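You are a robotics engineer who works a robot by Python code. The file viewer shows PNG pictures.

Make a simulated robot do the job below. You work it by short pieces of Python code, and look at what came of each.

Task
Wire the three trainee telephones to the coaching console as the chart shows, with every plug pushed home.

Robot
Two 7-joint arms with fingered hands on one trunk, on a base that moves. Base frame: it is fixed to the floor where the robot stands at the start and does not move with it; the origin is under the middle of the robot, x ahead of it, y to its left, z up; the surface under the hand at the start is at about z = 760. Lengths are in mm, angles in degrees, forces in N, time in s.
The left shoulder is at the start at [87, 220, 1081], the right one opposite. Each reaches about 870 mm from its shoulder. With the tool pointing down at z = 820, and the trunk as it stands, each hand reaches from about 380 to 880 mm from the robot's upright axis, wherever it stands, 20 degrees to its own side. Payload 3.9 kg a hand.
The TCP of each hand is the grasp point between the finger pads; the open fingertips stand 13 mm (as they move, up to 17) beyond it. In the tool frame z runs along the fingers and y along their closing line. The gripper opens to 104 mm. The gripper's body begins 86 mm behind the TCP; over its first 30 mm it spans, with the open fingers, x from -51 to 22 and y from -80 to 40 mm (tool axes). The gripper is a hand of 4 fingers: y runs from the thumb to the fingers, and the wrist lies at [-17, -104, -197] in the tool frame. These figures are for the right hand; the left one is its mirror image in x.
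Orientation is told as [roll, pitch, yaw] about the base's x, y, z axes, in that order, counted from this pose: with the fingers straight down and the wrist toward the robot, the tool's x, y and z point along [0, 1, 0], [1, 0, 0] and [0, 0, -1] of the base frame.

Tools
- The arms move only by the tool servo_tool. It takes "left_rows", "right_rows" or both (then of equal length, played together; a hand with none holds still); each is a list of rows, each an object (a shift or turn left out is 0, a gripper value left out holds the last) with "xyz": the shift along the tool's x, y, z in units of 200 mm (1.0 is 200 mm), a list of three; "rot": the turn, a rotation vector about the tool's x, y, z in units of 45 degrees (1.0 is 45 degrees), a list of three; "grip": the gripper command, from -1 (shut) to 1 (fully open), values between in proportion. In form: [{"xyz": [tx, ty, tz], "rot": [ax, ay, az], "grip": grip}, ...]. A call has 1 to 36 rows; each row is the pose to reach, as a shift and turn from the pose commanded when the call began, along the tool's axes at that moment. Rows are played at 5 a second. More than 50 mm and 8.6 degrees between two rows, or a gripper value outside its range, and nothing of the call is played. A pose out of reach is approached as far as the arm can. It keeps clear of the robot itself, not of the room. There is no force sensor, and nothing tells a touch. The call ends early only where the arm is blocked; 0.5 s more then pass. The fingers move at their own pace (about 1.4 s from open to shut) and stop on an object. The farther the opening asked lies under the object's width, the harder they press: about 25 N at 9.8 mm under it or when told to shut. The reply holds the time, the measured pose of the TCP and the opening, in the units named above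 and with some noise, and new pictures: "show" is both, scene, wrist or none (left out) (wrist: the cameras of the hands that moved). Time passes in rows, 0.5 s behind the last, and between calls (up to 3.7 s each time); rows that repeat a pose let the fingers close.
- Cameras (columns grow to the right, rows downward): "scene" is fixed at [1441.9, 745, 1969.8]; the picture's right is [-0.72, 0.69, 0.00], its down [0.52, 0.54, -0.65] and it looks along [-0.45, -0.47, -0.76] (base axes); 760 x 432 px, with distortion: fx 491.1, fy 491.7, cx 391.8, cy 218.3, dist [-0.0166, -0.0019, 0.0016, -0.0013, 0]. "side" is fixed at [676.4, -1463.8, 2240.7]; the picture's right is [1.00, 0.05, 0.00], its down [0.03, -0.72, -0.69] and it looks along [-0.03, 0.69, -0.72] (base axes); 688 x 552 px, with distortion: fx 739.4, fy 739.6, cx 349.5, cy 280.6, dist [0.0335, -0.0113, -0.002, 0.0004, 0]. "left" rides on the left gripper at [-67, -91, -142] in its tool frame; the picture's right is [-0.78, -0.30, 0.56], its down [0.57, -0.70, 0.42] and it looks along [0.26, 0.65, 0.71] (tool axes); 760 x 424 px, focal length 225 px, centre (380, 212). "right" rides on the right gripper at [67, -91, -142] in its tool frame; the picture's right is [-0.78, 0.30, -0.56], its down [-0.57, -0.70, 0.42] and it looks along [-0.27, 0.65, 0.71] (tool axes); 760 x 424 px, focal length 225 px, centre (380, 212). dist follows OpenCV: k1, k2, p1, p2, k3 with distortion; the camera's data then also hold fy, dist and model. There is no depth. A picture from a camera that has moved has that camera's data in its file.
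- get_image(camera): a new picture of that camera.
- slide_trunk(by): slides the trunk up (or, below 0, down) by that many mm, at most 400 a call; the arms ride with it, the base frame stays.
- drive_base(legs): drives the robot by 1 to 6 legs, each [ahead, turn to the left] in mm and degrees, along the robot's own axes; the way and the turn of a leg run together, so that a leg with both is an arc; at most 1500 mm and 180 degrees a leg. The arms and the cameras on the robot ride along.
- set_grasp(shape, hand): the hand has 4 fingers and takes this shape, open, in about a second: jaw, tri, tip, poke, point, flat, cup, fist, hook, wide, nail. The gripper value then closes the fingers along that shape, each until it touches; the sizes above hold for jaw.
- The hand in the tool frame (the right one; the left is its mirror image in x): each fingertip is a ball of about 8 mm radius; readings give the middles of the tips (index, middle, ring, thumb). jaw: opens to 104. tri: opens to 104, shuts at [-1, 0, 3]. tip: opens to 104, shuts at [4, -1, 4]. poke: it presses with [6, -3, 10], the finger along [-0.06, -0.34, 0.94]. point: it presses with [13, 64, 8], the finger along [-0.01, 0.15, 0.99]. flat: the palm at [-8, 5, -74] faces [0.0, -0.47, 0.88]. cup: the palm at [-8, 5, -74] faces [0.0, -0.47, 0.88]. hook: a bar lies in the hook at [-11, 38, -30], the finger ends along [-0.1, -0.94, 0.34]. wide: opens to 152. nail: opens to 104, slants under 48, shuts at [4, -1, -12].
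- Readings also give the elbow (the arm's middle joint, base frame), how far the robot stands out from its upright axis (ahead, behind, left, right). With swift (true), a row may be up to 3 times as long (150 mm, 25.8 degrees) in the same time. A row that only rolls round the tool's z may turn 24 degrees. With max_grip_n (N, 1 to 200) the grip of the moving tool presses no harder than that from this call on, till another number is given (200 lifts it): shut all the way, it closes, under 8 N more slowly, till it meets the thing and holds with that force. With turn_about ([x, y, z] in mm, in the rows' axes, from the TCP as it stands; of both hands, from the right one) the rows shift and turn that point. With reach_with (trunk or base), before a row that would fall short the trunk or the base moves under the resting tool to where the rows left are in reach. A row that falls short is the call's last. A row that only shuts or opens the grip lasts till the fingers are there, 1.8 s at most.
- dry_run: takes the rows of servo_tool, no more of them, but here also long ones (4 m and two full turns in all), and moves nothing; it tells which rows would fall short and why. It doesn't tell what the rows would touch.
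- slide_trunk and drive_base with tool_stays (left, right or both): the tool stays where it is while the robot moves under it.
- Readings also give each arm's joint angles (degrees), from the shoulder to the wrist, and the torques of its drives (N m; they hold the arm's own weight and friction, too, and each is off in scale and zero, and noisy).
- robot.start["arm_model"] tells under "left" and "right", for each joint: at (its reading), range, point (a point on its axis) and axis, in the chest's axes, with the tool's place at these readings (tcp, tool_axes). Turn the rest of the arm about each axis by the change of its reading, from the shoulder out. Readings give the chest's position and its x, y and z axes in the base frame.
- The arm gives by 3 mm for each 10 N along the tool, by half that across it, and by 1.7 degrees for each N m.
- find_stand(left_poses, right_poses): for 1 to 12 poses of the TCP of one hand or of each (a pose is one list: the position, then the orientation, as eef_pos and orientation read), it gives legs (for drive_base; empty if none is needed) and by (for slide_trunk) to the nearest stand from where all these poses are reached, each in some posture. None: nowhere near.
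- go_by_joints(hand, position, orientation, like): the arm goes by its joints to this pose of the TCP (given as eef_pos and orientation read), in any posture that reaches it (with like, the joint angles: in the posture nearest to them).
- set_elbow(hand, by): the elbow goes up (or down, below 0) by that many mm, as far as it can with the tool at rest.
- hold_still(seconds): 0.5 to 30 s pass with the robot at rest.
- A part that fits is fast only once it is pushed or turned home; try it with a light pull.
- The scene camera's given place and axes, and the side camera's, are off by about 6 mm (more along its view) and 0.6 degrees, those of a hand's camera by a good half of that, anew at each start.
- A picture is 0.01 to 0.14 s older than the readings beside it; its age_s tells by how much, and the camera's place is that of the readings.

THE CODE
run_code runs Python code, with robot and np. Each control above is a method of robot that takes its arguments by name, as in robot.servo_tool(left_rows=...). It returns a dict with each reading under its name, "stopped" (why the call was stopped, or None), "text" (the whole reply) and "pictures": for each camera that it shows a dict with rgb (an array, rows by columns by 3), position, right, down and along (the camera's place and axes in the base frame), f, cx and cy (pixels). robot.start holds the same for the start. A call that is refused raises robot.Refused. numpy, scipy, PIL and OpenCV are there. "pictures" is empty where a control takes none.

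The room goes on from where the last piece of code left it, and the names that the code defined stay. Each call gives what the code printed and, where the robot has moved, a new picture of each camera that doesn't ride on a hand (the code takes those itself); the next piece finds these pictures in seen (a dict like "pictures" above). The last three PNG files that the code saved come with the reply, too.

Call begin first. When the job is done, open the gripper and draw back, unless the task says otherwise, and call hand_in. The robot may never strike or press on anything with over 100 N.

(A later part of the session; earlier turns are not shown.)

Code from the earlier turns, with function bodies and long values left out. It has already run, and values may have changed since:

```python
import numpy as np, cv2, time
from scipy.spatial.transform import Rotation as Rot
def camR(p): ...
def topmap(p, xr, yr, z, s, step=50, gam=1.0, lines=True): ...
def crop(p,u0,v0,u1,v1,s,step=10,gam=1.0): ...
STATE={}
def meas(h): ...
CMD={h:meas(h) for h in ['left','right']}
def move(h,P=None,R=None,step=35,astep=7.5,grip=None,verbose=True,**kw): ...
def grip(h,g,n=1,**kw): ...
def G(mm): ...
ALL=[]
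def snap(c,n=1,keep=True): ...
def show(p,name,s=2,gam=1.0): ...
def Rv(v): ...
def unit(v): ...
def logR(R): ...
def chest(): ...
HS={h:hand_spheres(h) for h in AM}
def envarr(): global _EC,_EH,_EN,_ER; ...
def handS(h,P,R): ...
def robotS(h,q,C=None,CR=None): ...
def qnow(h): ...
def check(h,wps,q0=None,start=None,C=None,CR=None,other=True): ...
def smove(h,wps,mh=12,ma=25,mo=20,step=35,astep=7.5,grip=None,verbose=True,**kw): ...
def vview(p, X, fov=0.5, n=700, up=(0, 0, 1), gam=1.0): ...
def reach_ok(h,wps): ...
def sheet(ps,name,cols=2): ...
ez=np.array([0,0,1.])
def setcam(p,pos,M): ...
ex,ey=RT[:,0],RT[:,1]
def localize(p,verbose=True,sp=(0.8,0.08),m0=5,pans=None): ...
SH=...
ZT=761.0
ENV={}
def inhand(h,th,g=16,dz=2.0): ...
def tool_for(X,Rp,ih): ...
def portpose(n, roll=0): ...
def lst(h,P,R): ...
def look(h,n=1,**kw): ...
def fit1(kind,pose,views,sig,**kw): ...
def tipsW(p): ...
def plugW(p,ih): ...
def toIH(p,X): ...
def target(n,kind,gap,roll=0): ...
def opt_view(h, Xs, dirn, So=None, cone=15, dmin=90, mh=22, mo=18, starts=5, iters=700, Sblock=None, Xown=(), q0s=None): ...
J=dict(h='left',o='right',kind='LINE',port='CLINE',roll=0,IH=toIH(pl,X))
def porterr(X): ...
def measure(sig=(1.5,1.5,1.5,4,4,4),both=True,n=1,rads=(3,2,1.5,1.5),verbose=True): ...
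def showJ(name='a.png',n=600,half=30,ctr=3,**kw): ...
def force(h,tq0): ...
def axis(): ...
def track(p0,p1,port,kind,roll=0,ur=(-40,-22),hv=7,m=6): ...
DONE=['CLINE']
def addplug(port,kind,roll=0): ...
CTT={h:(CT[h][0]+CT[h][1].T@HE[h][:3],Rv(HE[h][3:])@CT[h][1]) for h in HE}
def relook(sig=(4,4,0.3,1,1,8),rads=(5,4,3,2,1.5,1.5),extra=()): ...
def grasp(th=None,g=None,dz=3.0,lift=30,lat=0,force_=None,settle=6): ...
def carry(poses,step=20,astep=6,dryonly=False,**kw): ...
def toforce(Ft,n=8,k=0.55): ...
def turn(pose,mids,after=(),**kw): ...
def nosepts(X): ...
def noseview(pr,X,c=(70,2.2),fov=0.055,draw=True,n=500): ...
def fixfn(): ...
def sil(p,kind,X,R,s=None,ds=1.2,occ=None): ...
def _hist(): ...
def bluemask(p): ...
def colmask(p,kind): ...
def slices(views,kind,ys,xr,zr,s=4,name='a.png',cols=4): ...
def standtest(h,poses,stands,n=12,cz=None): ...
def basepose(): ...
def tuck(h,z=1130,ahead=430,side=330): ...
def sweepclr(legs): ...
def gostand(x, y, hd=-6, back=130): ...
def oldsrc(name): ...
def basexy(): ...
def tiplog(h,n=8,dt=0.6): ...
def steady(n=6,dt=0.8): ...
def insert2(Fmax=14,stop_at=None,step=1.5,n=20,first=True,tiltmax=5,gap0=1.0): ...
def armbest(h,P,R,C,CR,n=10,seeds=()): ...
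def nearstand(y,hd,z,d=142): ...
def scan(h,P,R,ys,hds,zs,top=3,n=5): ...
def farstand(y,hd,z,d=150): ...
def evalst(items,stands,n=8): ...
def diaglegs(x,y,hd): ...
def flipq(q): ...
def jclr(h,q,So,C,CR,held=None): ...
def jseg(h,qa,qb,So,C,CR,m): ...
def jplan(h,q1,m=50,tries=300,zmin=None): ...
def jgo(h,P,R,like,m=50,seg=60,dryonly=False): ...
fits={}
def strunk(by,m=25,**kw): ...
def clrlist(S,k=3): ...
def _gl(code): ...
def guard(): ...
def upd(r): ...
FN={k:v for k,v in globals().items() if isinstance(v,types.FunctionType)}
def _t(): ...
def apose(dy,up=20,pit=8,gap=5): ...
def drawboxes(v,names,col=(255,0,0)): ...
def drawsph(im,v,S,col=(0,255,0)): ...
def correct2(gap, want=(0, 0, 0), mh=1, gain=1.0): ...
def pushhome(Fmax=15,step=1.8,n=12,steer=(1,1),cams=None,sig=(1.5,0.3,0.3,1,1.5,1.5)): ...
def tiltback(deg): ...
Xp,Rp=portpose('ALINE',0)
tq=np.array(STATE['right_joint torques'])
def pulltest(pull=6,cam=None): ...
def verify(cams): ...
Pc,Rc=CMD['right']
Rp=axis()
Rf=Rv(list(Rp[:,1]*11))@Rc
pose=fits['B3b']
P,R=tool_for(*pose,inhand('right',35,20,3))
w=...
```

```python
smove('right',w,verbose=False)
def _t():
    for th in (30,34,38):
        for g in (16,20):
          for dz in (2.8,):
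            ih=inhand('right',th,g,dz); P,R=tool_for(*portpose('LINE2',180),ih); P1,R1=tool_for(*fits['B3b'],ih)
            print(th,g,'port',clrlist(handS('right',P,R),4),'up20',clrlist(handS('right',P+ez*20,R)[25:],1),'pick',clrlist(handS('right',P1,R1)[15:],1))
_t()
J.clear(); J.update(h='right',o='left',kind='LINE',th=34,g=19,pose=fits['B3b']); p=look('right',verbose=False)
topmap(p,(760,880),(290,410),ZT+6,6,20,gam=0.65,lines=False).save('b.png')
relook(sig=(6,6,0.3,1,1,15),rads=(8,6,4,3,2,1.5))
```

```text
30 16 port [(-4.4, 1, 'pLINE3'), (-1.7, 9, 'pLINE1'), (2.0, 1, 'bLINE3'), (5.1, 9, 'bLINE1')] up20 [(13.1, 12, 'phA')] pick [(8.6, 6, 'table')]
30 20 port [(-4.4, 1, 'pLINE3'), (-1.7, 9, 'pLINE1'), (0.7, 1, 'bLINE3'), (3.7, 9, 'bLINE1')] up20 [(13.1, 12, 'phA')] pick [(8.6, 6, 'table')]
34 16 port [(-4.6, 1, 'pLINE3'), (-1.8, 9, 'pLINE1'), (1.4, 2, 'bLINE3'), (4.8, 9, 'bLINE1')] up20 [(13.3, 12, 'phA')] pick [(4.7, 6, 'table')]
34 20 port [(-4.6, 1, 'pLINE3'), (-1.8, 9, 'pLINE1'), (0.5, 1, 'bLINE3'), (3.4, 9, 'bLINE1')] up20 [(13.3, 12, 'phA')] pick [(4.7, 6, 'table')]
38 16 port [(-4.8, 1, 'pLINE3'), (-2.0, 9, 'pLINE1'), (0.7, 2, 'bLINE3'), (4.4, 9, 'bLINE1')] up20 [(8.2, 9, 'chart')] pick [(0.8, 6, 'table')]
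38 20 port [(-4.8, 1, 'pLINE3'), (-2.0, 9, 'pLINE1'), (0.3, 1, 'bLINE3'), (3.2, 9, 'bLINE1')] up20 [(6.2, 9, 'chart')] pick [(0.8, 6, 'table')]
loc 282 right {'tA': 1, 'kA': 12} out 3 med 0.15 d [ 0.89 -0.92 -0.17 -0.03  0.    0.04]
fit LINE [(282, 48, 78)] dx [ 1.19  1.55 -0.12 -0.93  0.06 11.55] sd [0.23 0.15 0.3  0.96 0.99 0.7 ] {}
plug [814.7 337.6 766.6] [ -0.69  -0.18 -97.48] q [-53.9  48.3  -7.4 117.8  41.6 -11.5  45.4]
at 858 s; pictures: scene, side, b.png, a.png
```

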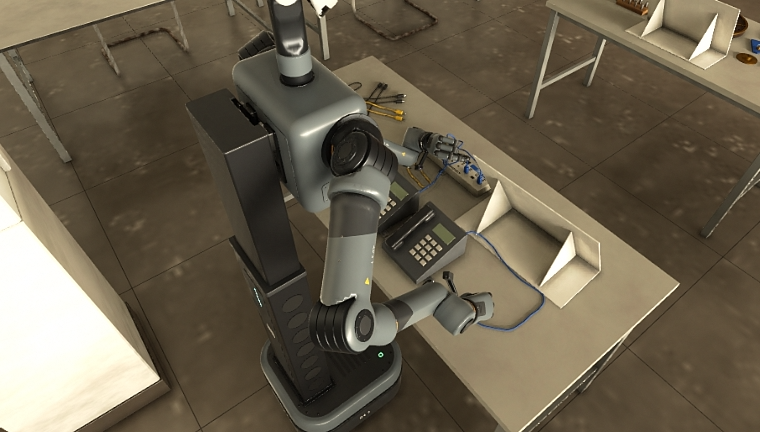

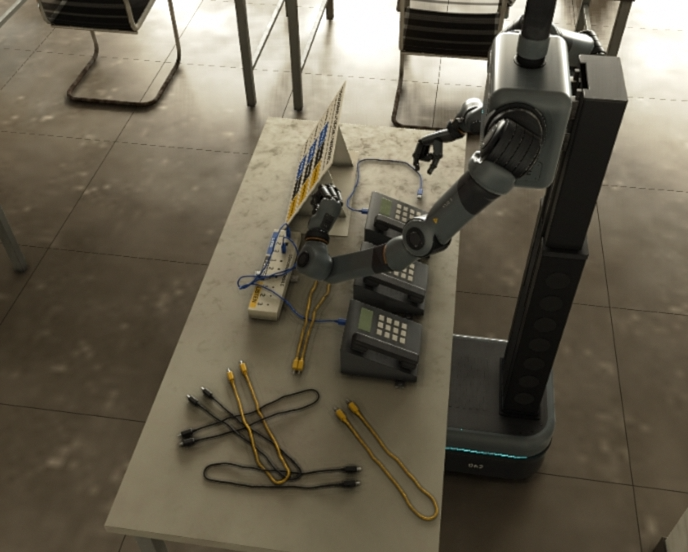

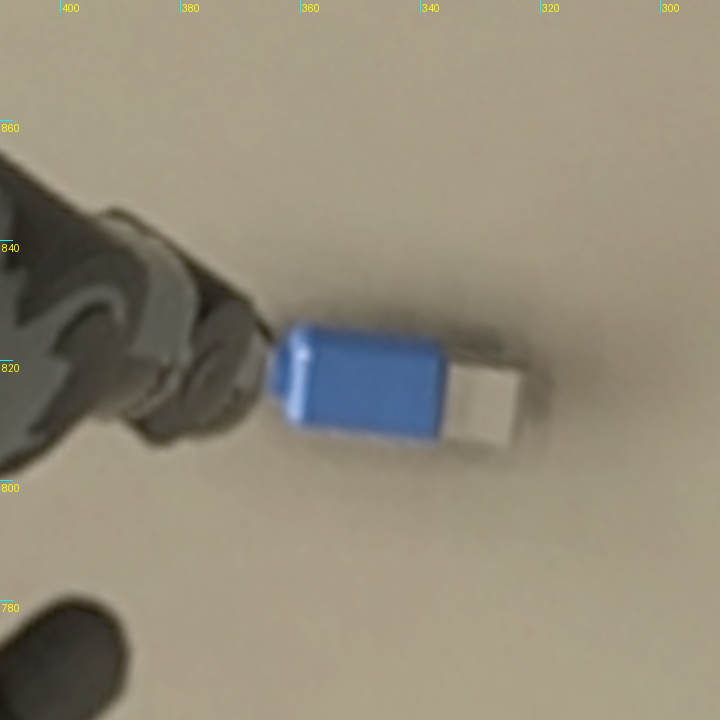

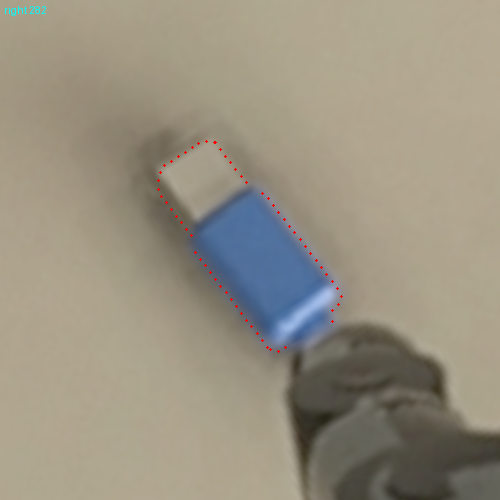

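```python
grip('right',G(24),1); grasp(th=33,g=19,dz=3.2,lift=35,force_=16,settle=4); J.update(port='LINE2',roll=180)
def _t():
    for roll in (180,165,150):
        Xp,Rp=portpose('LINE2',roll)
        for dx,dy in ((0,0),(-15,0),(0,-25),(20,-40)):
            out=[]
            for up in (0,20,40,60,90):
                S=handS('right',*tool_for(Xp+ez*up+ex*dx+ey*dy,Rp,J['IH']))[15:]; c=clrlist(S,1)[0]; out.append((round(c[0]),c[1]+15,c[2]))
            print(roll,dx,dy,out)
_t()
```

```text
down: off [0.6  0.28 0.22] perr [1.04 1.19 1.46] F [-0.4  0.4 -1.4]
closed 10.0 [  7.8  10.5   3.4  -0.5 -12.    2. ]
fit LINE [(284, 53, 74)] dx [ 3.12  0.05 -0.84 -7.5   0.57  2.54] sd [0.26 0.41 0.84 2.21 2.67 1.06] {}
held 12.1 [  8.1  12.2   4.3  -0.2 -12.8   2.8] tips in plug [array([-21.2, -13.7,   2.6]), array([-21.3,  12.5,   6. ])] [ -7.35   0.81 -94.72]
180 0 0 [(2, 35, 'hsA'), (2, 37, 'phA'), (3, 37, 'phA'), (11, 34, 'chart'), (-2, 34, 'chart')]
180 -15 0 [(-4, 15, 'bLINE3'), (15, 15, 'bLINE3'), (8, 34, 'chart'), (-1, 34, 'chart'), (-13, 34, 'chart')]
180 0 -25 [(1, 35, 'hsA'), (2, 37, 'phA'), (3, 37, 'phA'), (14, 37, 'phA'), (14, 35, 'chart')]
180 20 -40 [(-14, 35, 'hsA'), (-6, 37, 'phA'), (-5, 37, 'phA'), (7, 37, 'hsA'), (19, 37, 'hsA')]
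165 0 0 [(-12, 35, 'hsA'), (4, 35, 'hsA'), (8, 37, 'phB'), (17, 37, 'phB'), (32, 37, 'hsA')]
165 -15 0 [(-5, 15, 'bLINE3'), (13, 35, 'hsA'), (18, 37, 'phB'), (26, 37, 'phB'), (25, 34, 'chart')]
165 0 -25 [(-6, 37, 'phB'), (-6, 37, 'phB'), (-5, 37, 'phB'), (9, 37, 'phB'), (36, 37, 'phB')]
165 20 -40 [(-26, 37, 'phB'), (-26, 37, 'phB'), (-17, 37, 'phB'), (3, 37, 'phB'), (33, 37, 'phB')]
150 0 0 [(-10, 37, 'pBLINE'), (-1, 37, 'phB'), (0, 37, 'phB'), (12, 37, 'phB'), (38, 37, 'phB')]
150 -15 0 [(-7, 37, 'bBLINE'), (12, 37, 'pBLINE'), (15, 37, 'phB'), (23, 37, 'phB'), (45, 37, 'phB')]
150 0 -25 [(-5, 37, 'pBLINE'), (-1, 37, 'phB'), (0, 37, 'phB'), (12, 37, 'phB'), (38, 37, 'phB')]
150 20 -40 [(-21, 37, 'phB'), (-21, 37, 'phB'), (-16, 37, 'phB'), (4, 37, 'phB'), (33, 37, 'phB')]
at 871 s; pictures: scene, side, a.png
```

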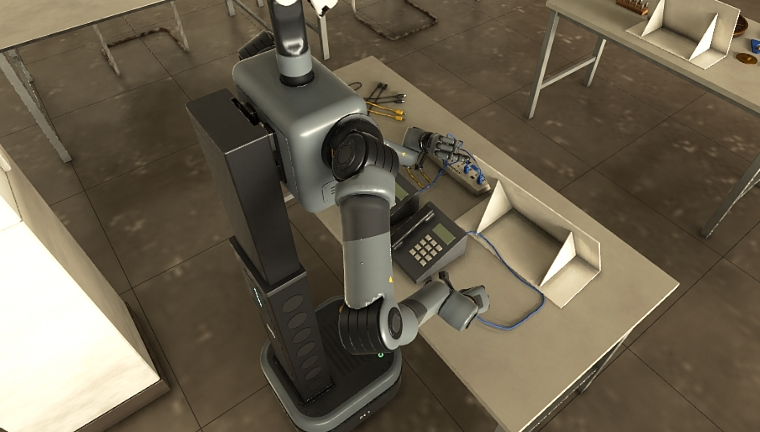

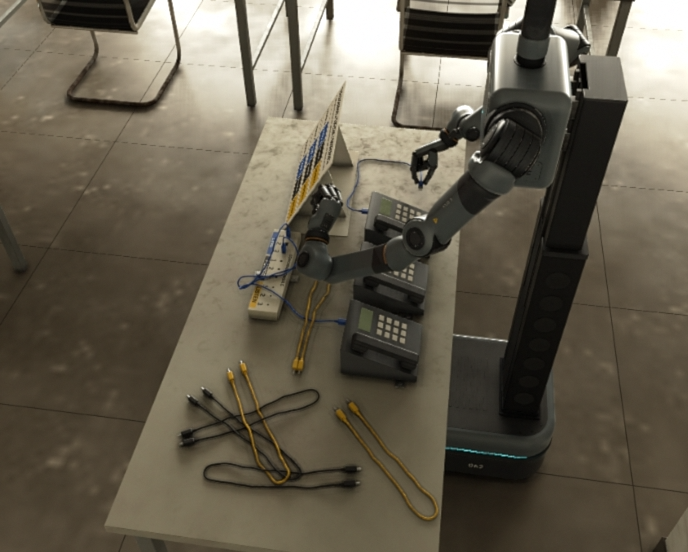

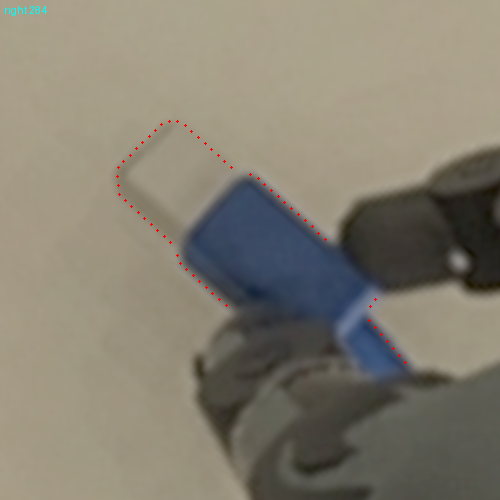

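```python
def _t():
    ims=[]
    for i,X,fov in ((254,[720,100,850],0.75),(237,[700,50,850],0.3),(157,[700,100,840],0.25),(185,[700,-50,850],0.5),(253,[690,110,860],0.5),(179,[700,80,850],0.3)):
        v=vview(ALL[i],X,fov,600,gam=0.6); ims.append(drawboxes(v,['phA','hsA','hsB','phB']))
    sheet(ims,'a.png',3)
_t(); print(ENV['hsB'][0],ENV['phB'][0])
```

```text
[ 727.51 -115.24  857.  ] [724.04 -60.02 806.  ]
at 871 s; pictures: a.png
```

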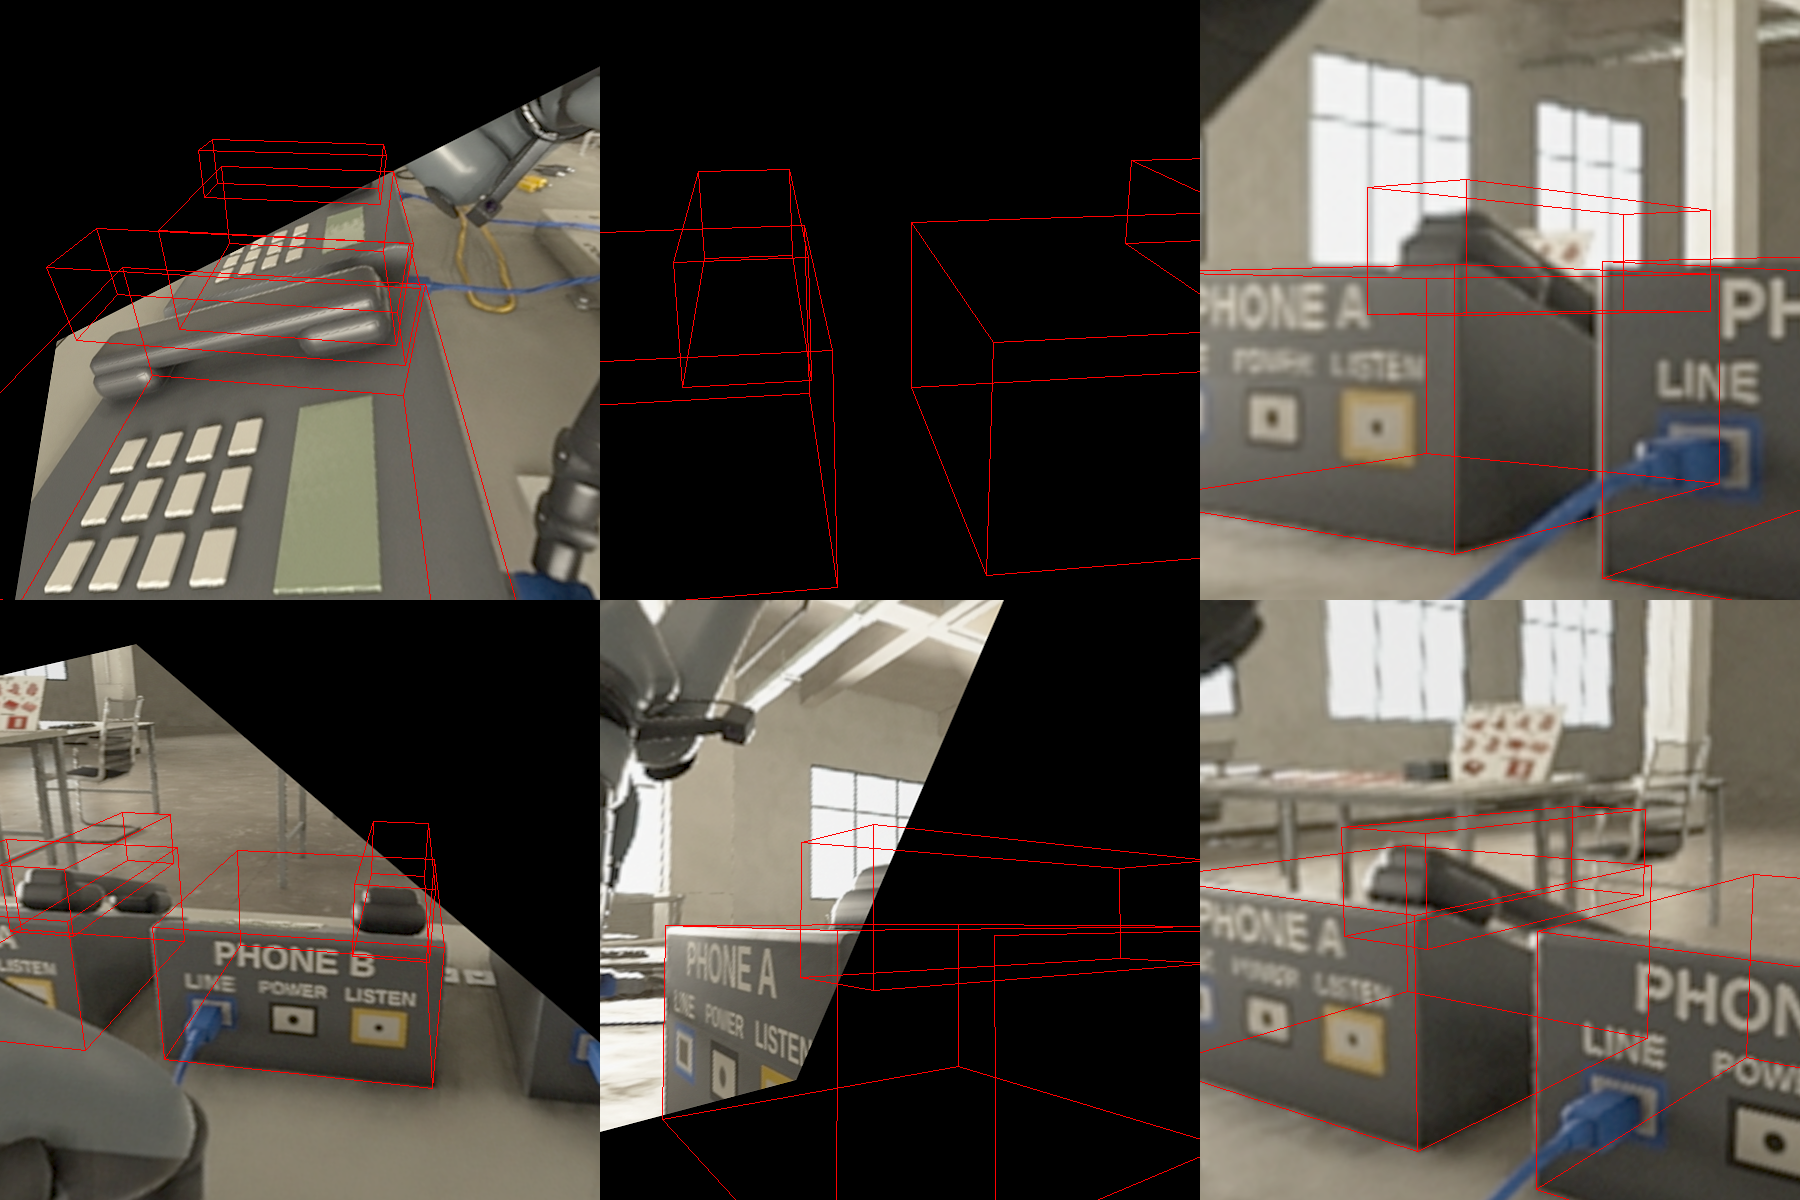

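```python
for k in ('hsA','hsB','hsC'):
    c,hf,R_=ENV[k]; ENV[k]=(c-ez*4+ex*2.5,hf-np.array([2.5,0,4]),R_)
envarr()
for h in ('left','right'): HS[h][36,3]=18; HS[h][37,3]=17
def plugS(ports):
    out=[]
    for n in ports:
        Xp,Rp=portpose(n,0); out+=[np.r_[Xp-Rp[:,0]*d,r] for d,r in ((6,8),(13,8),(20,8),(30,4),(38,3))]
    return np.array(out).reshape(-1,4)
FN['plugS']=plugS
Xp,Rp=portpose('LINE2',180); Pp,Rr=tool_for(Xp+ez*18,Rp,J['IH'])
b=armbest('right',Pp,Rr,*chest(),n=12,seeds=[[68,29,-121,66,-63,-40,110],[62,37,-102,88,134,37,-106]]); print(b); lst('right',Pp,Rr)
So=robotS('right',np.array(b[2],float)); So[:39]=handS('right',Pp,Rr)
for dirn in ([-0.55,-0.6,0.55],[0.3,-0.8,0.4]):
    res=opt_view('left',[Xp+ez*3,Xp+ez*14],dirn,Xown=[Xp-ex*25,Xp-ey*40-ex*20,Xp+ez*40],So=So,Sblock=np.r_[So,plugS(['LINE1','LINE3'])],q0s=[[30,60,-50,100,100,-60,-60],[20,50,-40,90,-100,60,130],[50,40,-70,90,0,-60,0]],starts=8,mh=45)
    for c,pen,P,R,L,ang,q in res[:4]: print('  cand %.2f pen %.1f L %.0f ang %.0f'%(c,pen,L,ang),(P+R@CTT['left'][0]).round(),P.round(),q.round())
    if dirn[0]<0: resA=res
    else: resB=res
```

```text
(46, 46, [60, 24, -119, 58, -60, -44, 110])
    42 43.2 178 [  52.   27. -105.   57.  -71.  -38.  106.]
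    31 34.5 134 [  28.   25.  -57.   77.  130.   16. -141.]
    26 32.3 114 [  24.   21.  -48.   59. -138.  -10.  120.]
    12 33.5 184 [  77.   12. -135.   73.  151.   57.  -79.]
  cand 4.90 pen 0.0 L 189 ang 19 [374. -45. 938.] [520. -36. 832.] [  50.   11.  -18.   19. -143.   97.  -91.]
  cand 5.02 pen 0.0 L 136 ang 40 [441. -30. 887.] [309.  93. 896.] [  59.    5. -126.   17.   76.   44.  -18.]
  cand 5.14 pen 0.0 L 181 ang 23 [389. -42. 934.] [341. 131. 914.] [  63.    7. -122.   16.   33.   49.  -25.]
  cand 5.16 pen 0.0 L 144 ang 52 [471. -32. 887.] [296.  10. 890.] [ 31.  14. -35.  57.  64.   4. -75.]
  cand 4.17 pen 0.0 L 123 ang 11 [487. -19. 854.] [319.  34. 895.] [ 38.   3. -39.  21.  17.  47. -14.]
  cand 4.25 pen 0.0 L 137 ang 12 [474. -25. 883.] [303.  32. 894.] [ 34.  -7.  10.  29. -57.  32.   2.]
  cand 4.34 pen 0.0 L 122 ang 5 [469. -24. 860.] [339.  93. 906.] [ 51.   8. -98.  20.  56.  54. -22.]
  cand 4.81 pen 0.0 L 231 ang 4 [ 489. -121.  908.] [321. -66. 868.] [  51.   20. -115.   29.   96.   55.   32.]
at 871 s; pictures: none, as the robot has not moved
```

```python
P,R=CMD['left']; w=[(P+[0,-80,40],R),(np.array([520,-230,1100.]),R)]; print(check('left',w),reach_ok('left',w)); smove('left',w,verbose=False)
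X0=J['X']; Xp,Rp=portpose('LINE2',180); R165=portpose('LINE2',165)[1]
carry([(X0[0]+[-30,0,110],X0[1])],step=15,verbose=False)
goal=(np.array([455,20,905.]),R165); after=[(Xp+ez*70+ey*-12,portpose('LINE2',172)[1]),(Xp+ez*45,Rp),(Xp+ez*20,Rp)]
wturn=turn(goal,[[700,300,960],[640,150,960]],after=after,tries=80,want=35)
print(check('right',wturn)); print(check('right',wturn+[tool_for(*a,J['IH']) for a in after])); print([ (p_+r_@J['IH'][0]).round() for p_,r_ in wturn])
```

```text
{'hand': (46.1, 0, 'chart'), 'arm': (46.8, 8, 'hsB'), 'marg': 7, 'ikerr': np.float64(0.0), 'other': 386, 'self': 75, 'q': array([ 14.,  41., -15.,  55., -21., 108.,  21.])} True
turn: clr 28 travel 136 [ 19.  14. -58.  78. -58. -38.  37.] 34
{'hand': (28.7, 21, 'chart'), 'arm': (99.2, 9, 'chart'), 'marg': 6, 'ikerr': np.float64(0.0), 'other': 204, 'self': 45, 'q': array([ 19.,  14., -58.,  78., -58., -38.,  38.])}
{'hand': (-0.5, 1, 'bLINE3'), 'arm': (37.8, 9, 'hsA'), 'marg': 6, 'ikerr': np.float64(0.2), 'other': 204, 'self': 45, 'q': array([  33.,   26.,  -69.,   57., -103.,  -21.,  104.])}
[array([669., 284., 958.]), array([652., 116., 976.]), array([455.,  20., 905.])]
at 875 s; pictures: scene, side
```

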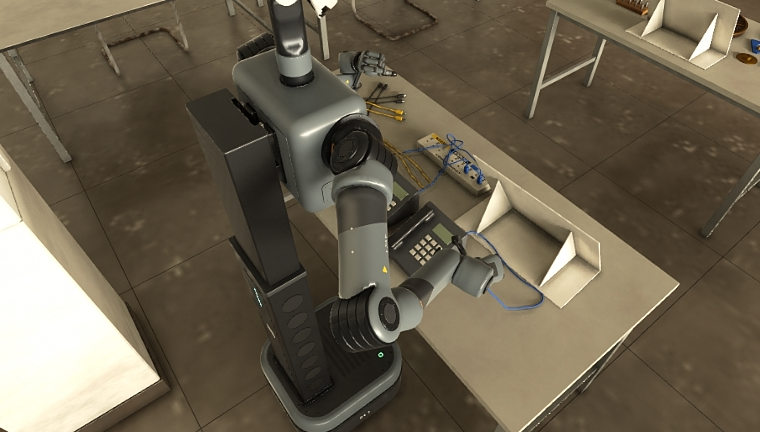

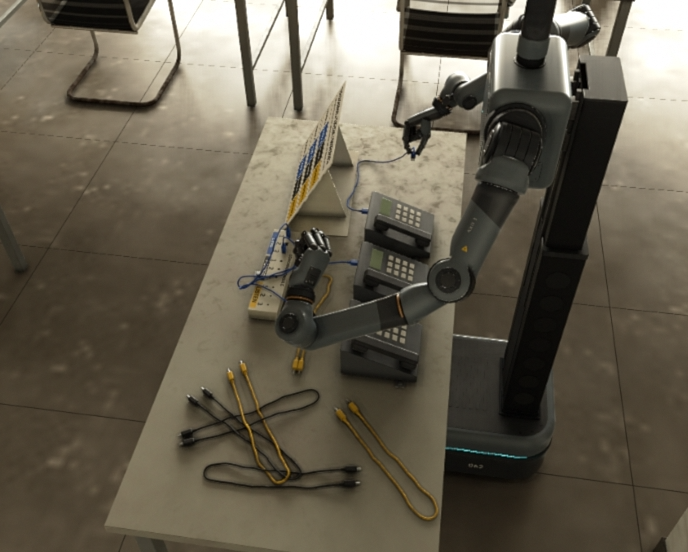

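```python
smove('right',wturn[:2],step=16,astep=5,verbose=False); print(qnow('right'),np.array(STATE['right_fingertips'])[[0,3]].ravel()); s1=snap('side',keep=False)
smove('right',wturn[2:],step=14,astep=5,verbose=False); print(qnow('right'),np.array(STATE['right_fingertips'])[[0,3]].ravel()); s2=snap('side',keep=False)
sheet([np.array(crop(s,230,130,450,330,4,50,gam=0.75)) for s in (s1,s2)],'a.png',2); p=look('right'); show(p,'b.png',1.5,gam=0.7)
```

```text
[-14.1  36.4 -45.5 136.3 -20.5 -54.3  34.9] [  8.9  10.9   4.3   1.4 -14.2   2.9]
[ 19.1  14.6 -58.4  78.8 -57.7 -37.6  37.7] [  8.9  10.9   4.3   1.  -14.    3.4]
loc 285 right {'con': 19} out 0 med 0.12 d [0.52 0.18 0.42 0.01 0.03 0.05]
at 886 s; pictures: scene, side, a.png, b.png
```

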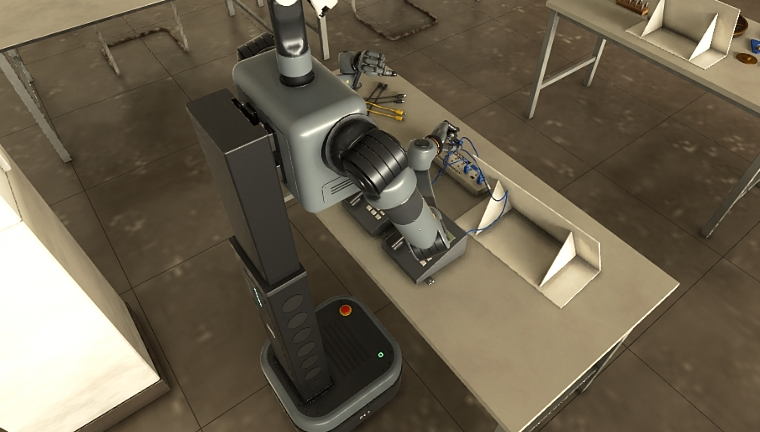

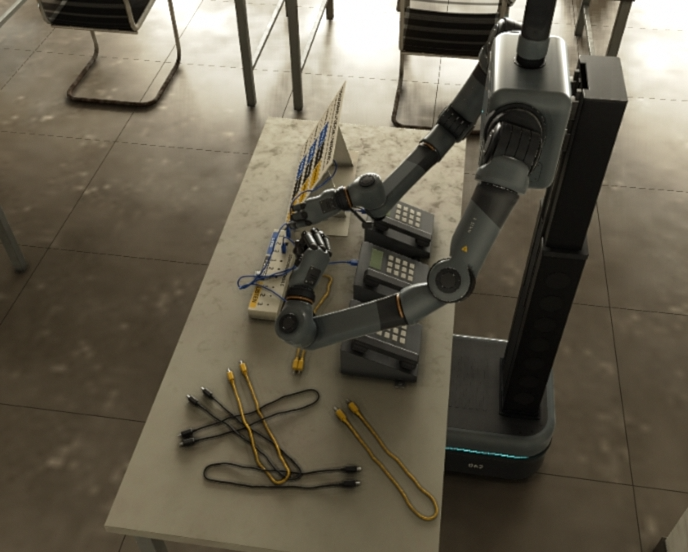

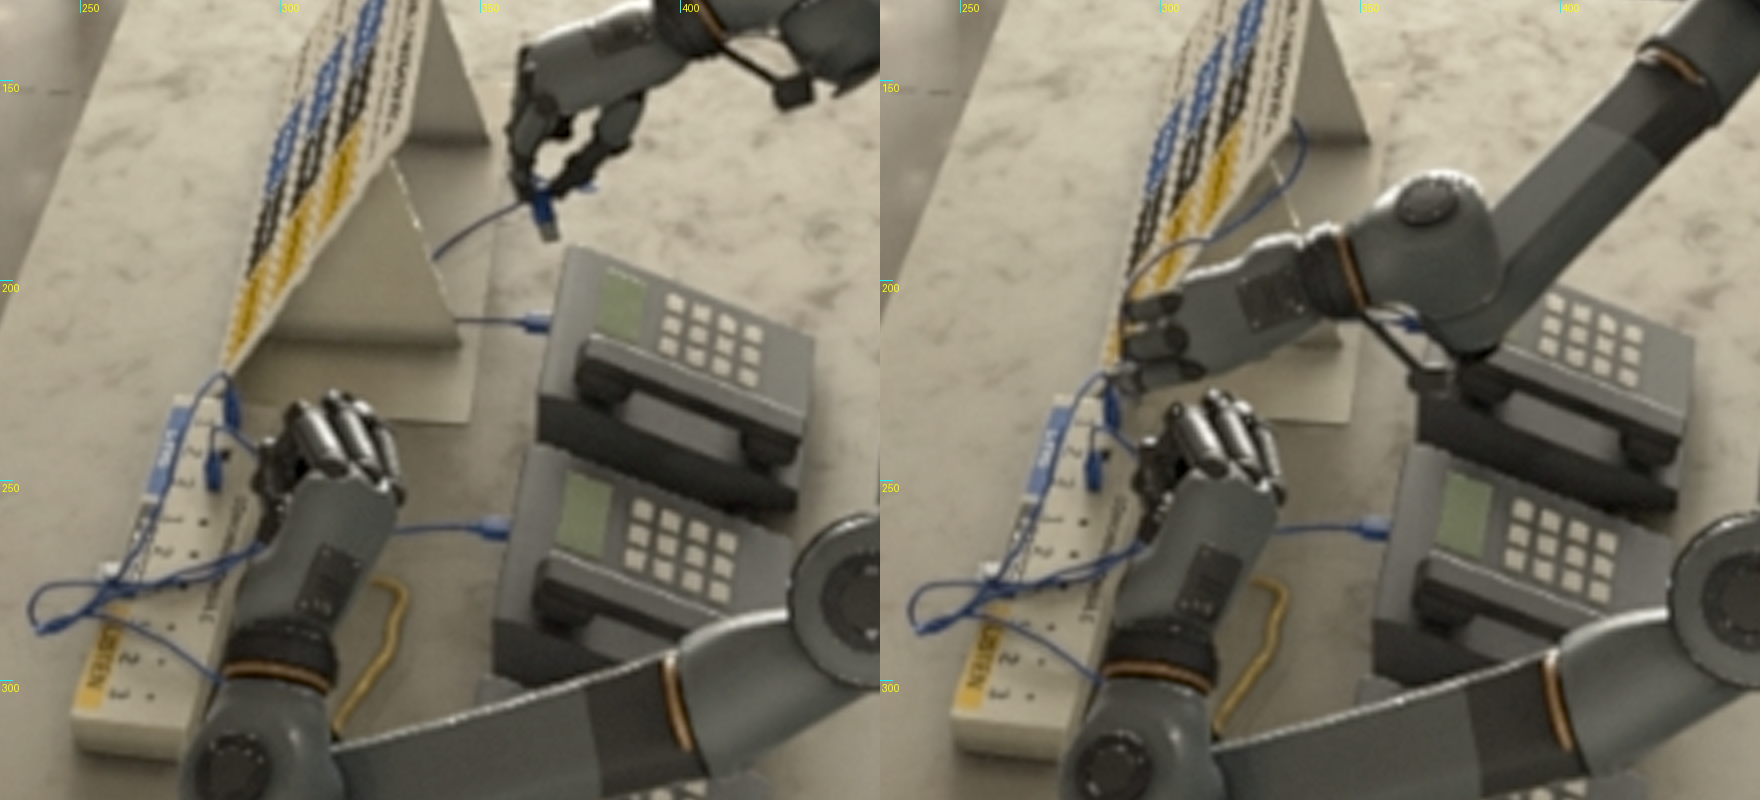

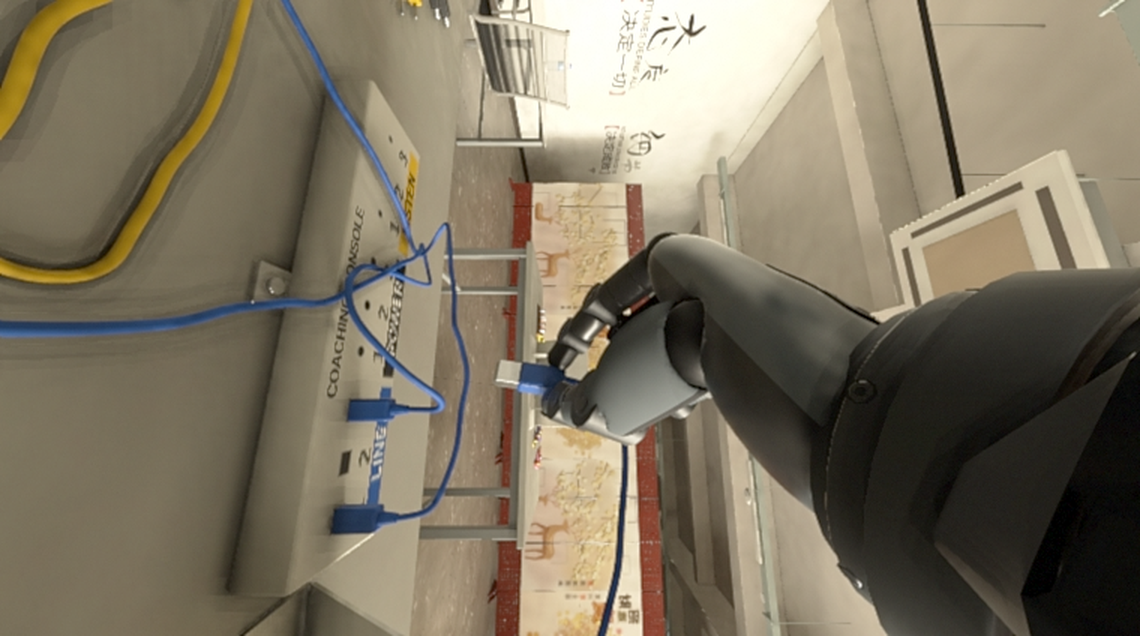

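```python
way=[(np.array([450,58,880.]),R165),(np.array([443,68,866.]),portpose('LINE2',170)[1]),(Xp+ez*58+ex*2,portpose('LINE2',176)[1])]
carry(way,dryonly=True); carry(way,step=8,astep=3,mh=6,ma=15,verbose=False); print(clrlist(handS('right',*meas('right')),3))
c=resB[1]; jgo('left',c[2]+[0,-60,50],c[3],c[6],m=40)
w=[(c[2]+[0,-10,8],c[3])]; print(check('left',w)); smove('left',w,mh=15,ma=15,mo=8,step=15,verbose=False)
measure(sig=(2,2,2,6,5,4),rads=(4,3,2,1.5,1.5)); showJ(n=700,half=60,ctr=10)
```

```text
{'hand': (15.6, 37, 'phA'), 'arm': (50.8, 9, 'chart'), 'marg': 39, 'ikerr': np.float64(0.2), 'other': 219, 'self': 77, 'q': array([ 25.,  25., -58.,  67., -85., -18.,  76.])} True
[(15.9, 37, 'phA'), (20.4, 34, 'chart'), (20.8, 8, 'bLINE1')]
jgo [[14, 42, -16, 55, -20, 108, 21], [24, 2, 2, 49, -68, 30, 27]] 78
   now [ 24.4   3.3  -0.7  49.1 -66.   28.9  26.8]
{'hand': (80.7, 36, 'bLINE3'), 'arm': (102.6, 7, 'hsB'), 'marg': 18, 'ikerr': np.float64(0.0), 'other': 39, 'self': 61, 'q': array([ 32.,  -5.,   7.,  33., -59.,  31.,   7.])}
loc 286 right {'con': 10} out 1 med 0.19 d [ 0.39 -0.66  0.22 -0.    0.01 -0.02]
loc 287 left {'con': 5} out 0 med 0.10 d [-0.09 -0.   -0.46  0.04  0.05  0.03]
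fit LINE [(286, 45, 78), (287, 119, 177)] dx [ 1.12 -0.72  2.14  6.63 -9.79 -5.46] sd [0.06 0.07 0.05 0.52 0.22 0.3 ] {}
   TIP (in, y, z) [-45.56  -2.38   8.79] ANG [10.58 -9.78 -5.79] fingers [  8.4  12.1   4.5   1.4 -14.1   1.4] perr [1.41 1.76 0.7 ]
at 894 s; pictures: scene, side, a.png
```

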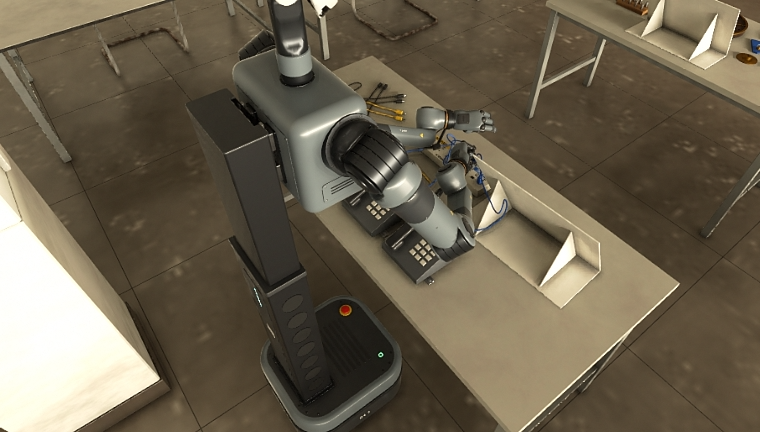

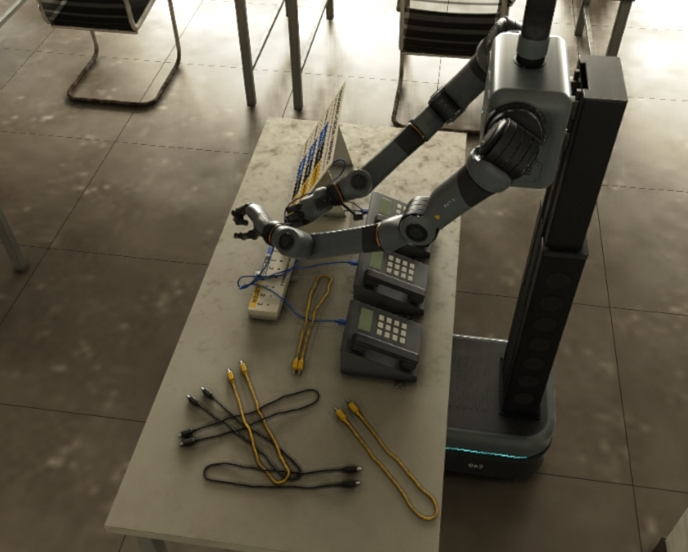

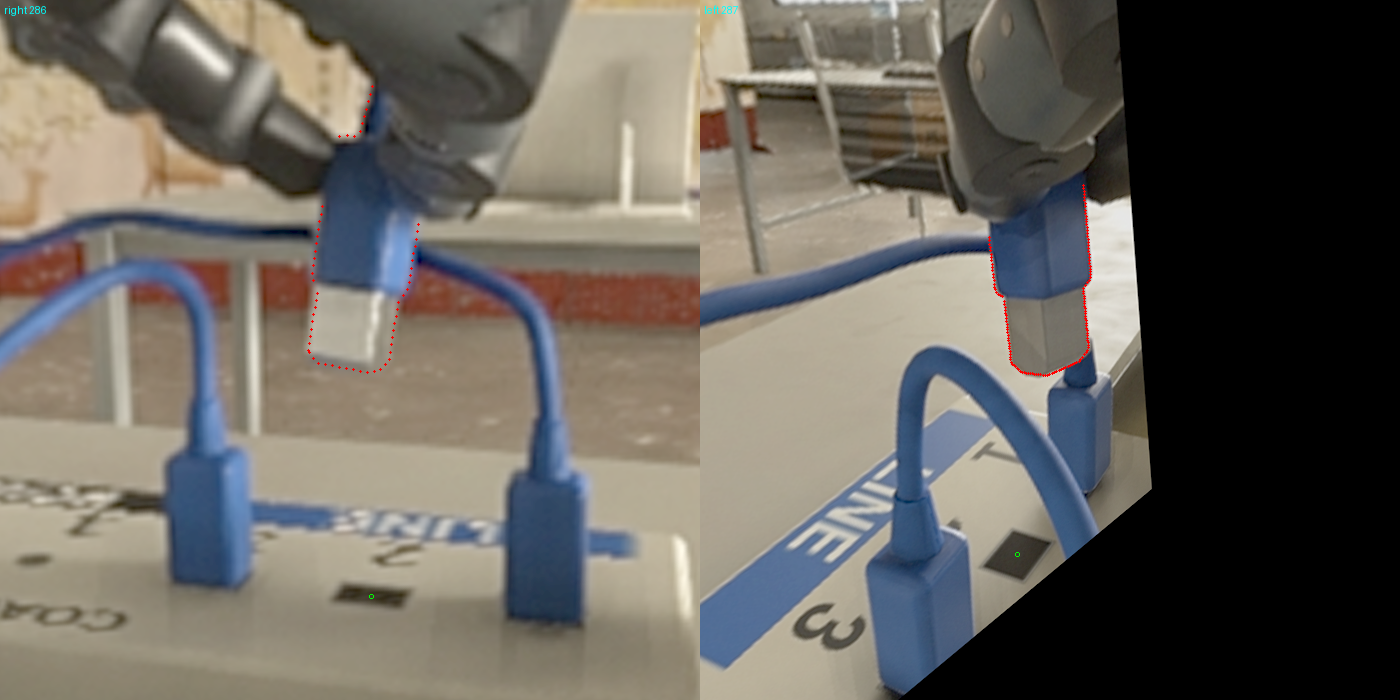

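```python
def aimpose(gap,want,off=(0,0)):
    Xt,Rt=target(J['port'],J['kind'],gap,J['roll']); ln=SH[J['kind']]['ln']; Rw=Rt@Rv([0,0,want[2]])@Rv([0,want[1],0])@Rv([want[0],0,0]); return Xt+Rt@[ln,off[0],off[1]]-Rw[:,0]*ln,Rw
FN['aimpose']=aimpose
print('tips in plug',[(J['X'][1].T@(t-J['X'][0])).round(1) for t in tipsW(J['vs'][0])])
def _t():
    for pit in (-10,-7):
      for r in (8,4,0):
        out=[]
        for gap in (35,25,15,4,-4):
            S=handS('right',*tool_for(*aimpose(gap,(r,pit,0)),J['IH'])); c=clrlist(S[15:],1)[0]; out.append((round(c[0]),c[1]+15,c[2]))
        print(pit,r,out)
    S=handS('right',*tool_for(*aimpose(-13,(0,-10,0),(0,6)),J['IH'])); print(clrlist(S[15:],4))
_t()
```

```text
tips in plug [array([-20.3, -13.6,   3.6]), array([-21.8,  13.5,   6.2])]
-10 8 [(13, 34, 'chart'), (17, 34, 'chart'), (15, 37, 'phA'), (11, 15, 'bLINE3'), (3, 15, 'bLINE3')]
-10 4 [(5, 34, 'chart'), (9, 34, 'chart'), (14, 34, 'chart'), (12, 15, 'bLINE3'), (5, 15, 'bLINE3')]
-10 0 [(-2, 34, 'chart'), (3, 34, 'chart'), (8, 34, 'chart'), (13, 34, 'chart'), (6, 15, 'bLINE3')]
-7 8 [(16, 37, 'phA'), (13, 37, 'phA'), (13, 37, 'phA'), (12, 15, 'bLINE3'), (5, 15, 'bLINE3')]
-7 4 [(13, 34, 'chart'), (17, 37, 'phA'), (17, 37, 'phA'), (13, 15, 'bLINE3'), (7, 15, 'bLINE3')]
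-7 0 [(6, 34, 'chart'), (11, 33, 'chart'), (16, 33, 'chart'), (14, 15, 'bLINE3'), (9, 15, 'bLINE3')]
[(7.2, 0, 'bLINE3'), (18.3, 22, 'phA'), (21.6, 8, 'bLINE1'), (25.6, 18, 'chart')]
at 894 s; pictures: none, as the robot has not moved
```

```python
carry([aimpose(30,(7,-7,0)),aimpose(15,(3,-7,0)),aimpose(7,(0,-7,0))],step=6,astep=2,mh=-3,ma=15,mo=8,verbose=False); upd(robot.hold_still(seconds=1.0))
measure(sig=(1.5,1.5,1.5,3,3,3),rads=(3,2,1.5,1.5),n=2); showJ(n=700,half=42,ctr=-4); print(clrlist(handS('right',*meas('right')),5))
```

```text
loc 288 right no features
loc 289 left {'con': 5} out 0 med 0.10 d [-0.22  0.2  -0.36  0.    0.04  0.01]
fit LINE [(288, 46, 79), (289, 56, 112)] dx [ 1.26  0.66  0.19 -0.97  0.5   4.2 ] sd [0.13 0.07 0.06 1.2  0.22 0.32] {}
   TIP (in, y, z) [-7.22  3.54 -0.23] ANG [-1.17 -6.73  4.28] fingers [  8.4  12.1   4.5  -0.9 -13.2   2. ] perr [-0.21  0.54  0.48]
[(-1.4, 2, 'bLINE3'), (1.8, 9, 'bLINE1'), (11.4, 0, 'pLINE3'), (12.3, 9, 'pLINE1'), (18.1, 33, 'chart')]
at 898 s; pictures: scene, side, a.png
```

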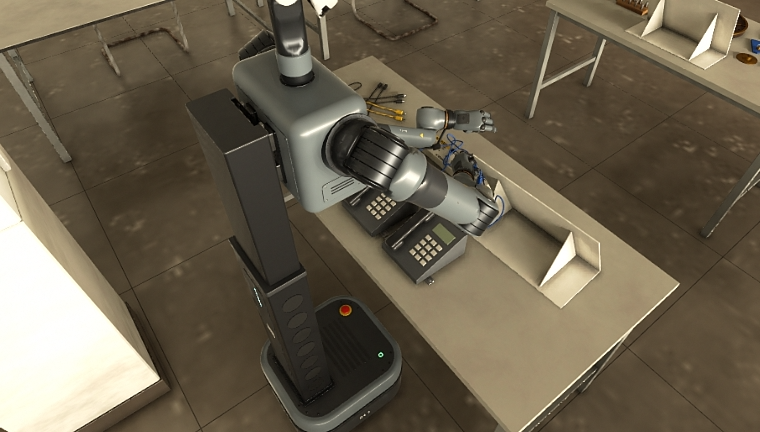

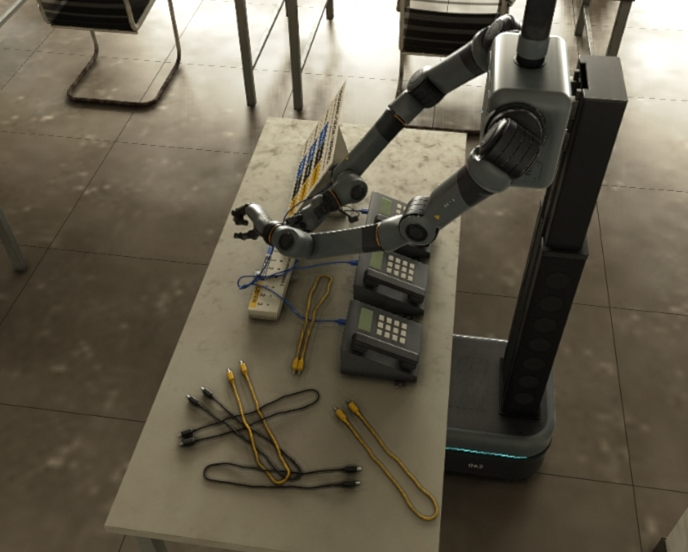

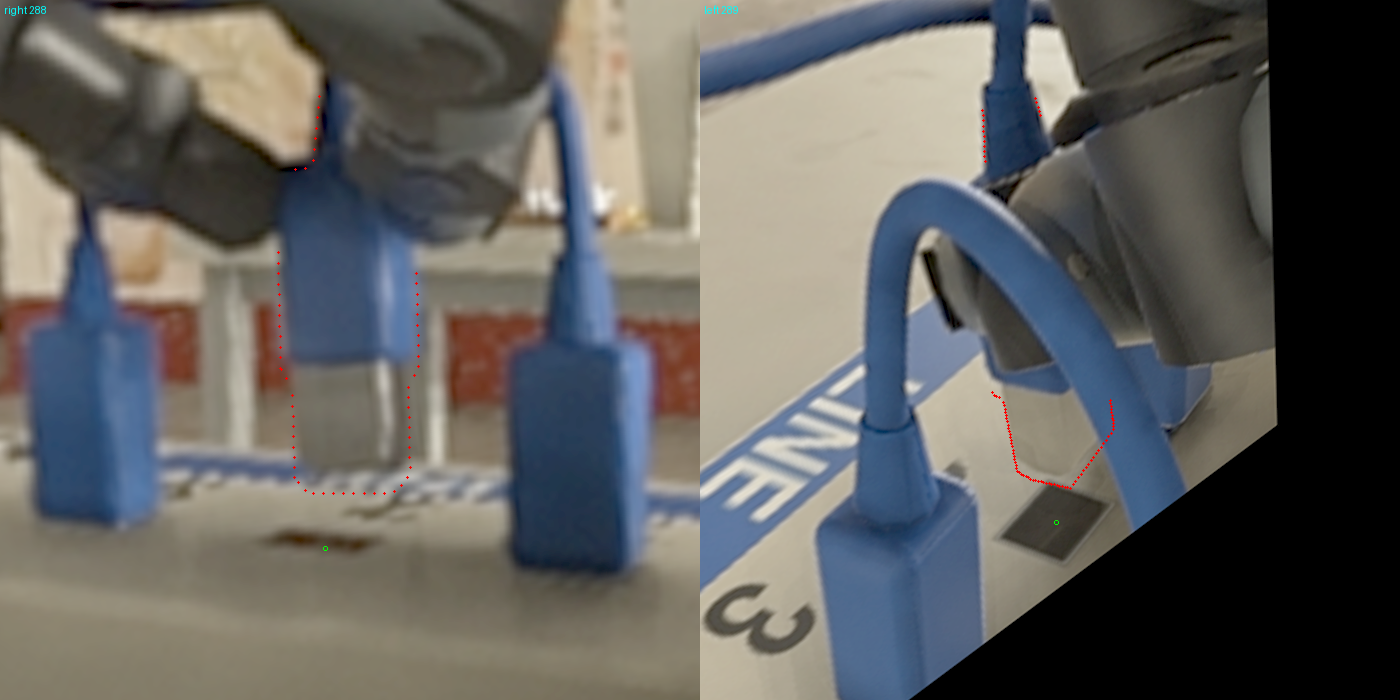

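```python
SEAT={'CLINE':('LINE',0),'BLINE':('LINE',0),'ALINE':('LINE',0),'LINE1':('LINE',0),'LINE3':('LINE',0)}
def locplugs(p,ports,verbose=True):
    ds=[]
    for n in ports:
        kind,roll=SEAT[n]; Xp,Rp=portpose(n,roll); X=fit1(kind,(Xp-Rp[:,0]*0.2,Rp),[p],(2,2,2,0.2,0.2,0.2),rads=(3,2,1.5,1.25),verbose=False)
        r=unit(Xp-p['position']); d=X[0]-(Xp-Rp[:,0]*0.2); ds.append(d-r*(r@d))
    d=np.mean(ds,0); setcam(p,p['position']-d,camR(p))
    if verbose: print('locplugs',p['cam'],np.round(ds,1).tolist())
    return p
def measure2(sig=(1.5,1.5,1.5,3,3,3),ports=(),n=2,rads=(3,2,1.5,1.5),verbose=True,cams=None):
    h=J['h']; upd(robot.hold_still(seconds=0.5)); vs=[]
    for c in cams or (h,J['o']):
        p=localize(snap(c,n),verbose)
        if p['loc']<5 and ports: locplugs(p,ports,verbose)
        vs.append(p)
    X=fit1(J['kind'],plugW(vs[0],J['IH']),vs,sig,rads=rads,verbose=verbose); J['X']=X; J['vs']=vs; J['IH']=toIH(vs[0],X)
    tip,ang=porterr(X); print('   TIP (in, y, z)',tip,'ANG',ang,'thumb',STATE[h+'_fingertips'][3]); return X
FN.update(locplugs=locplugs,measure2=measure2)
J['IH']=(J['IH'][0]+J['IH'][1]@[-1.3,-0.7,0],J['IH'][1])
measure2(ports=('LINE1','LINE3'),sig=(1,1.5,1.5,2,2,2),rads=(2,1.5,1.25)); showJ(n=700,half=30,ctr=2)
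```

```text
loc 290 right no features
locplugs right [[-0.2, -0.7, 1.2], [-0.0, -0.5, 1.2]]
loc 291 left {'con': 5} out 0 med 0.09 d [-0.22  0.2  -0.35  0.    0.04  0.01]
fit LINE [(290, 46, 79), (291, 55, 113)] dx [ 0.38  0.59 -0.22  0.6  -0.22 -0.26] sd [0.12 0.07 0.06 1.17 0.21 0.3 ] {}
   TIP (in, y, z) [-6.91  3.9  -0.4 ] ANG [-0.54 -6.93  4.06] thumb [-0.9, -13.2, 2.0]
at 898 s; pictures: scene, side, a.png
```

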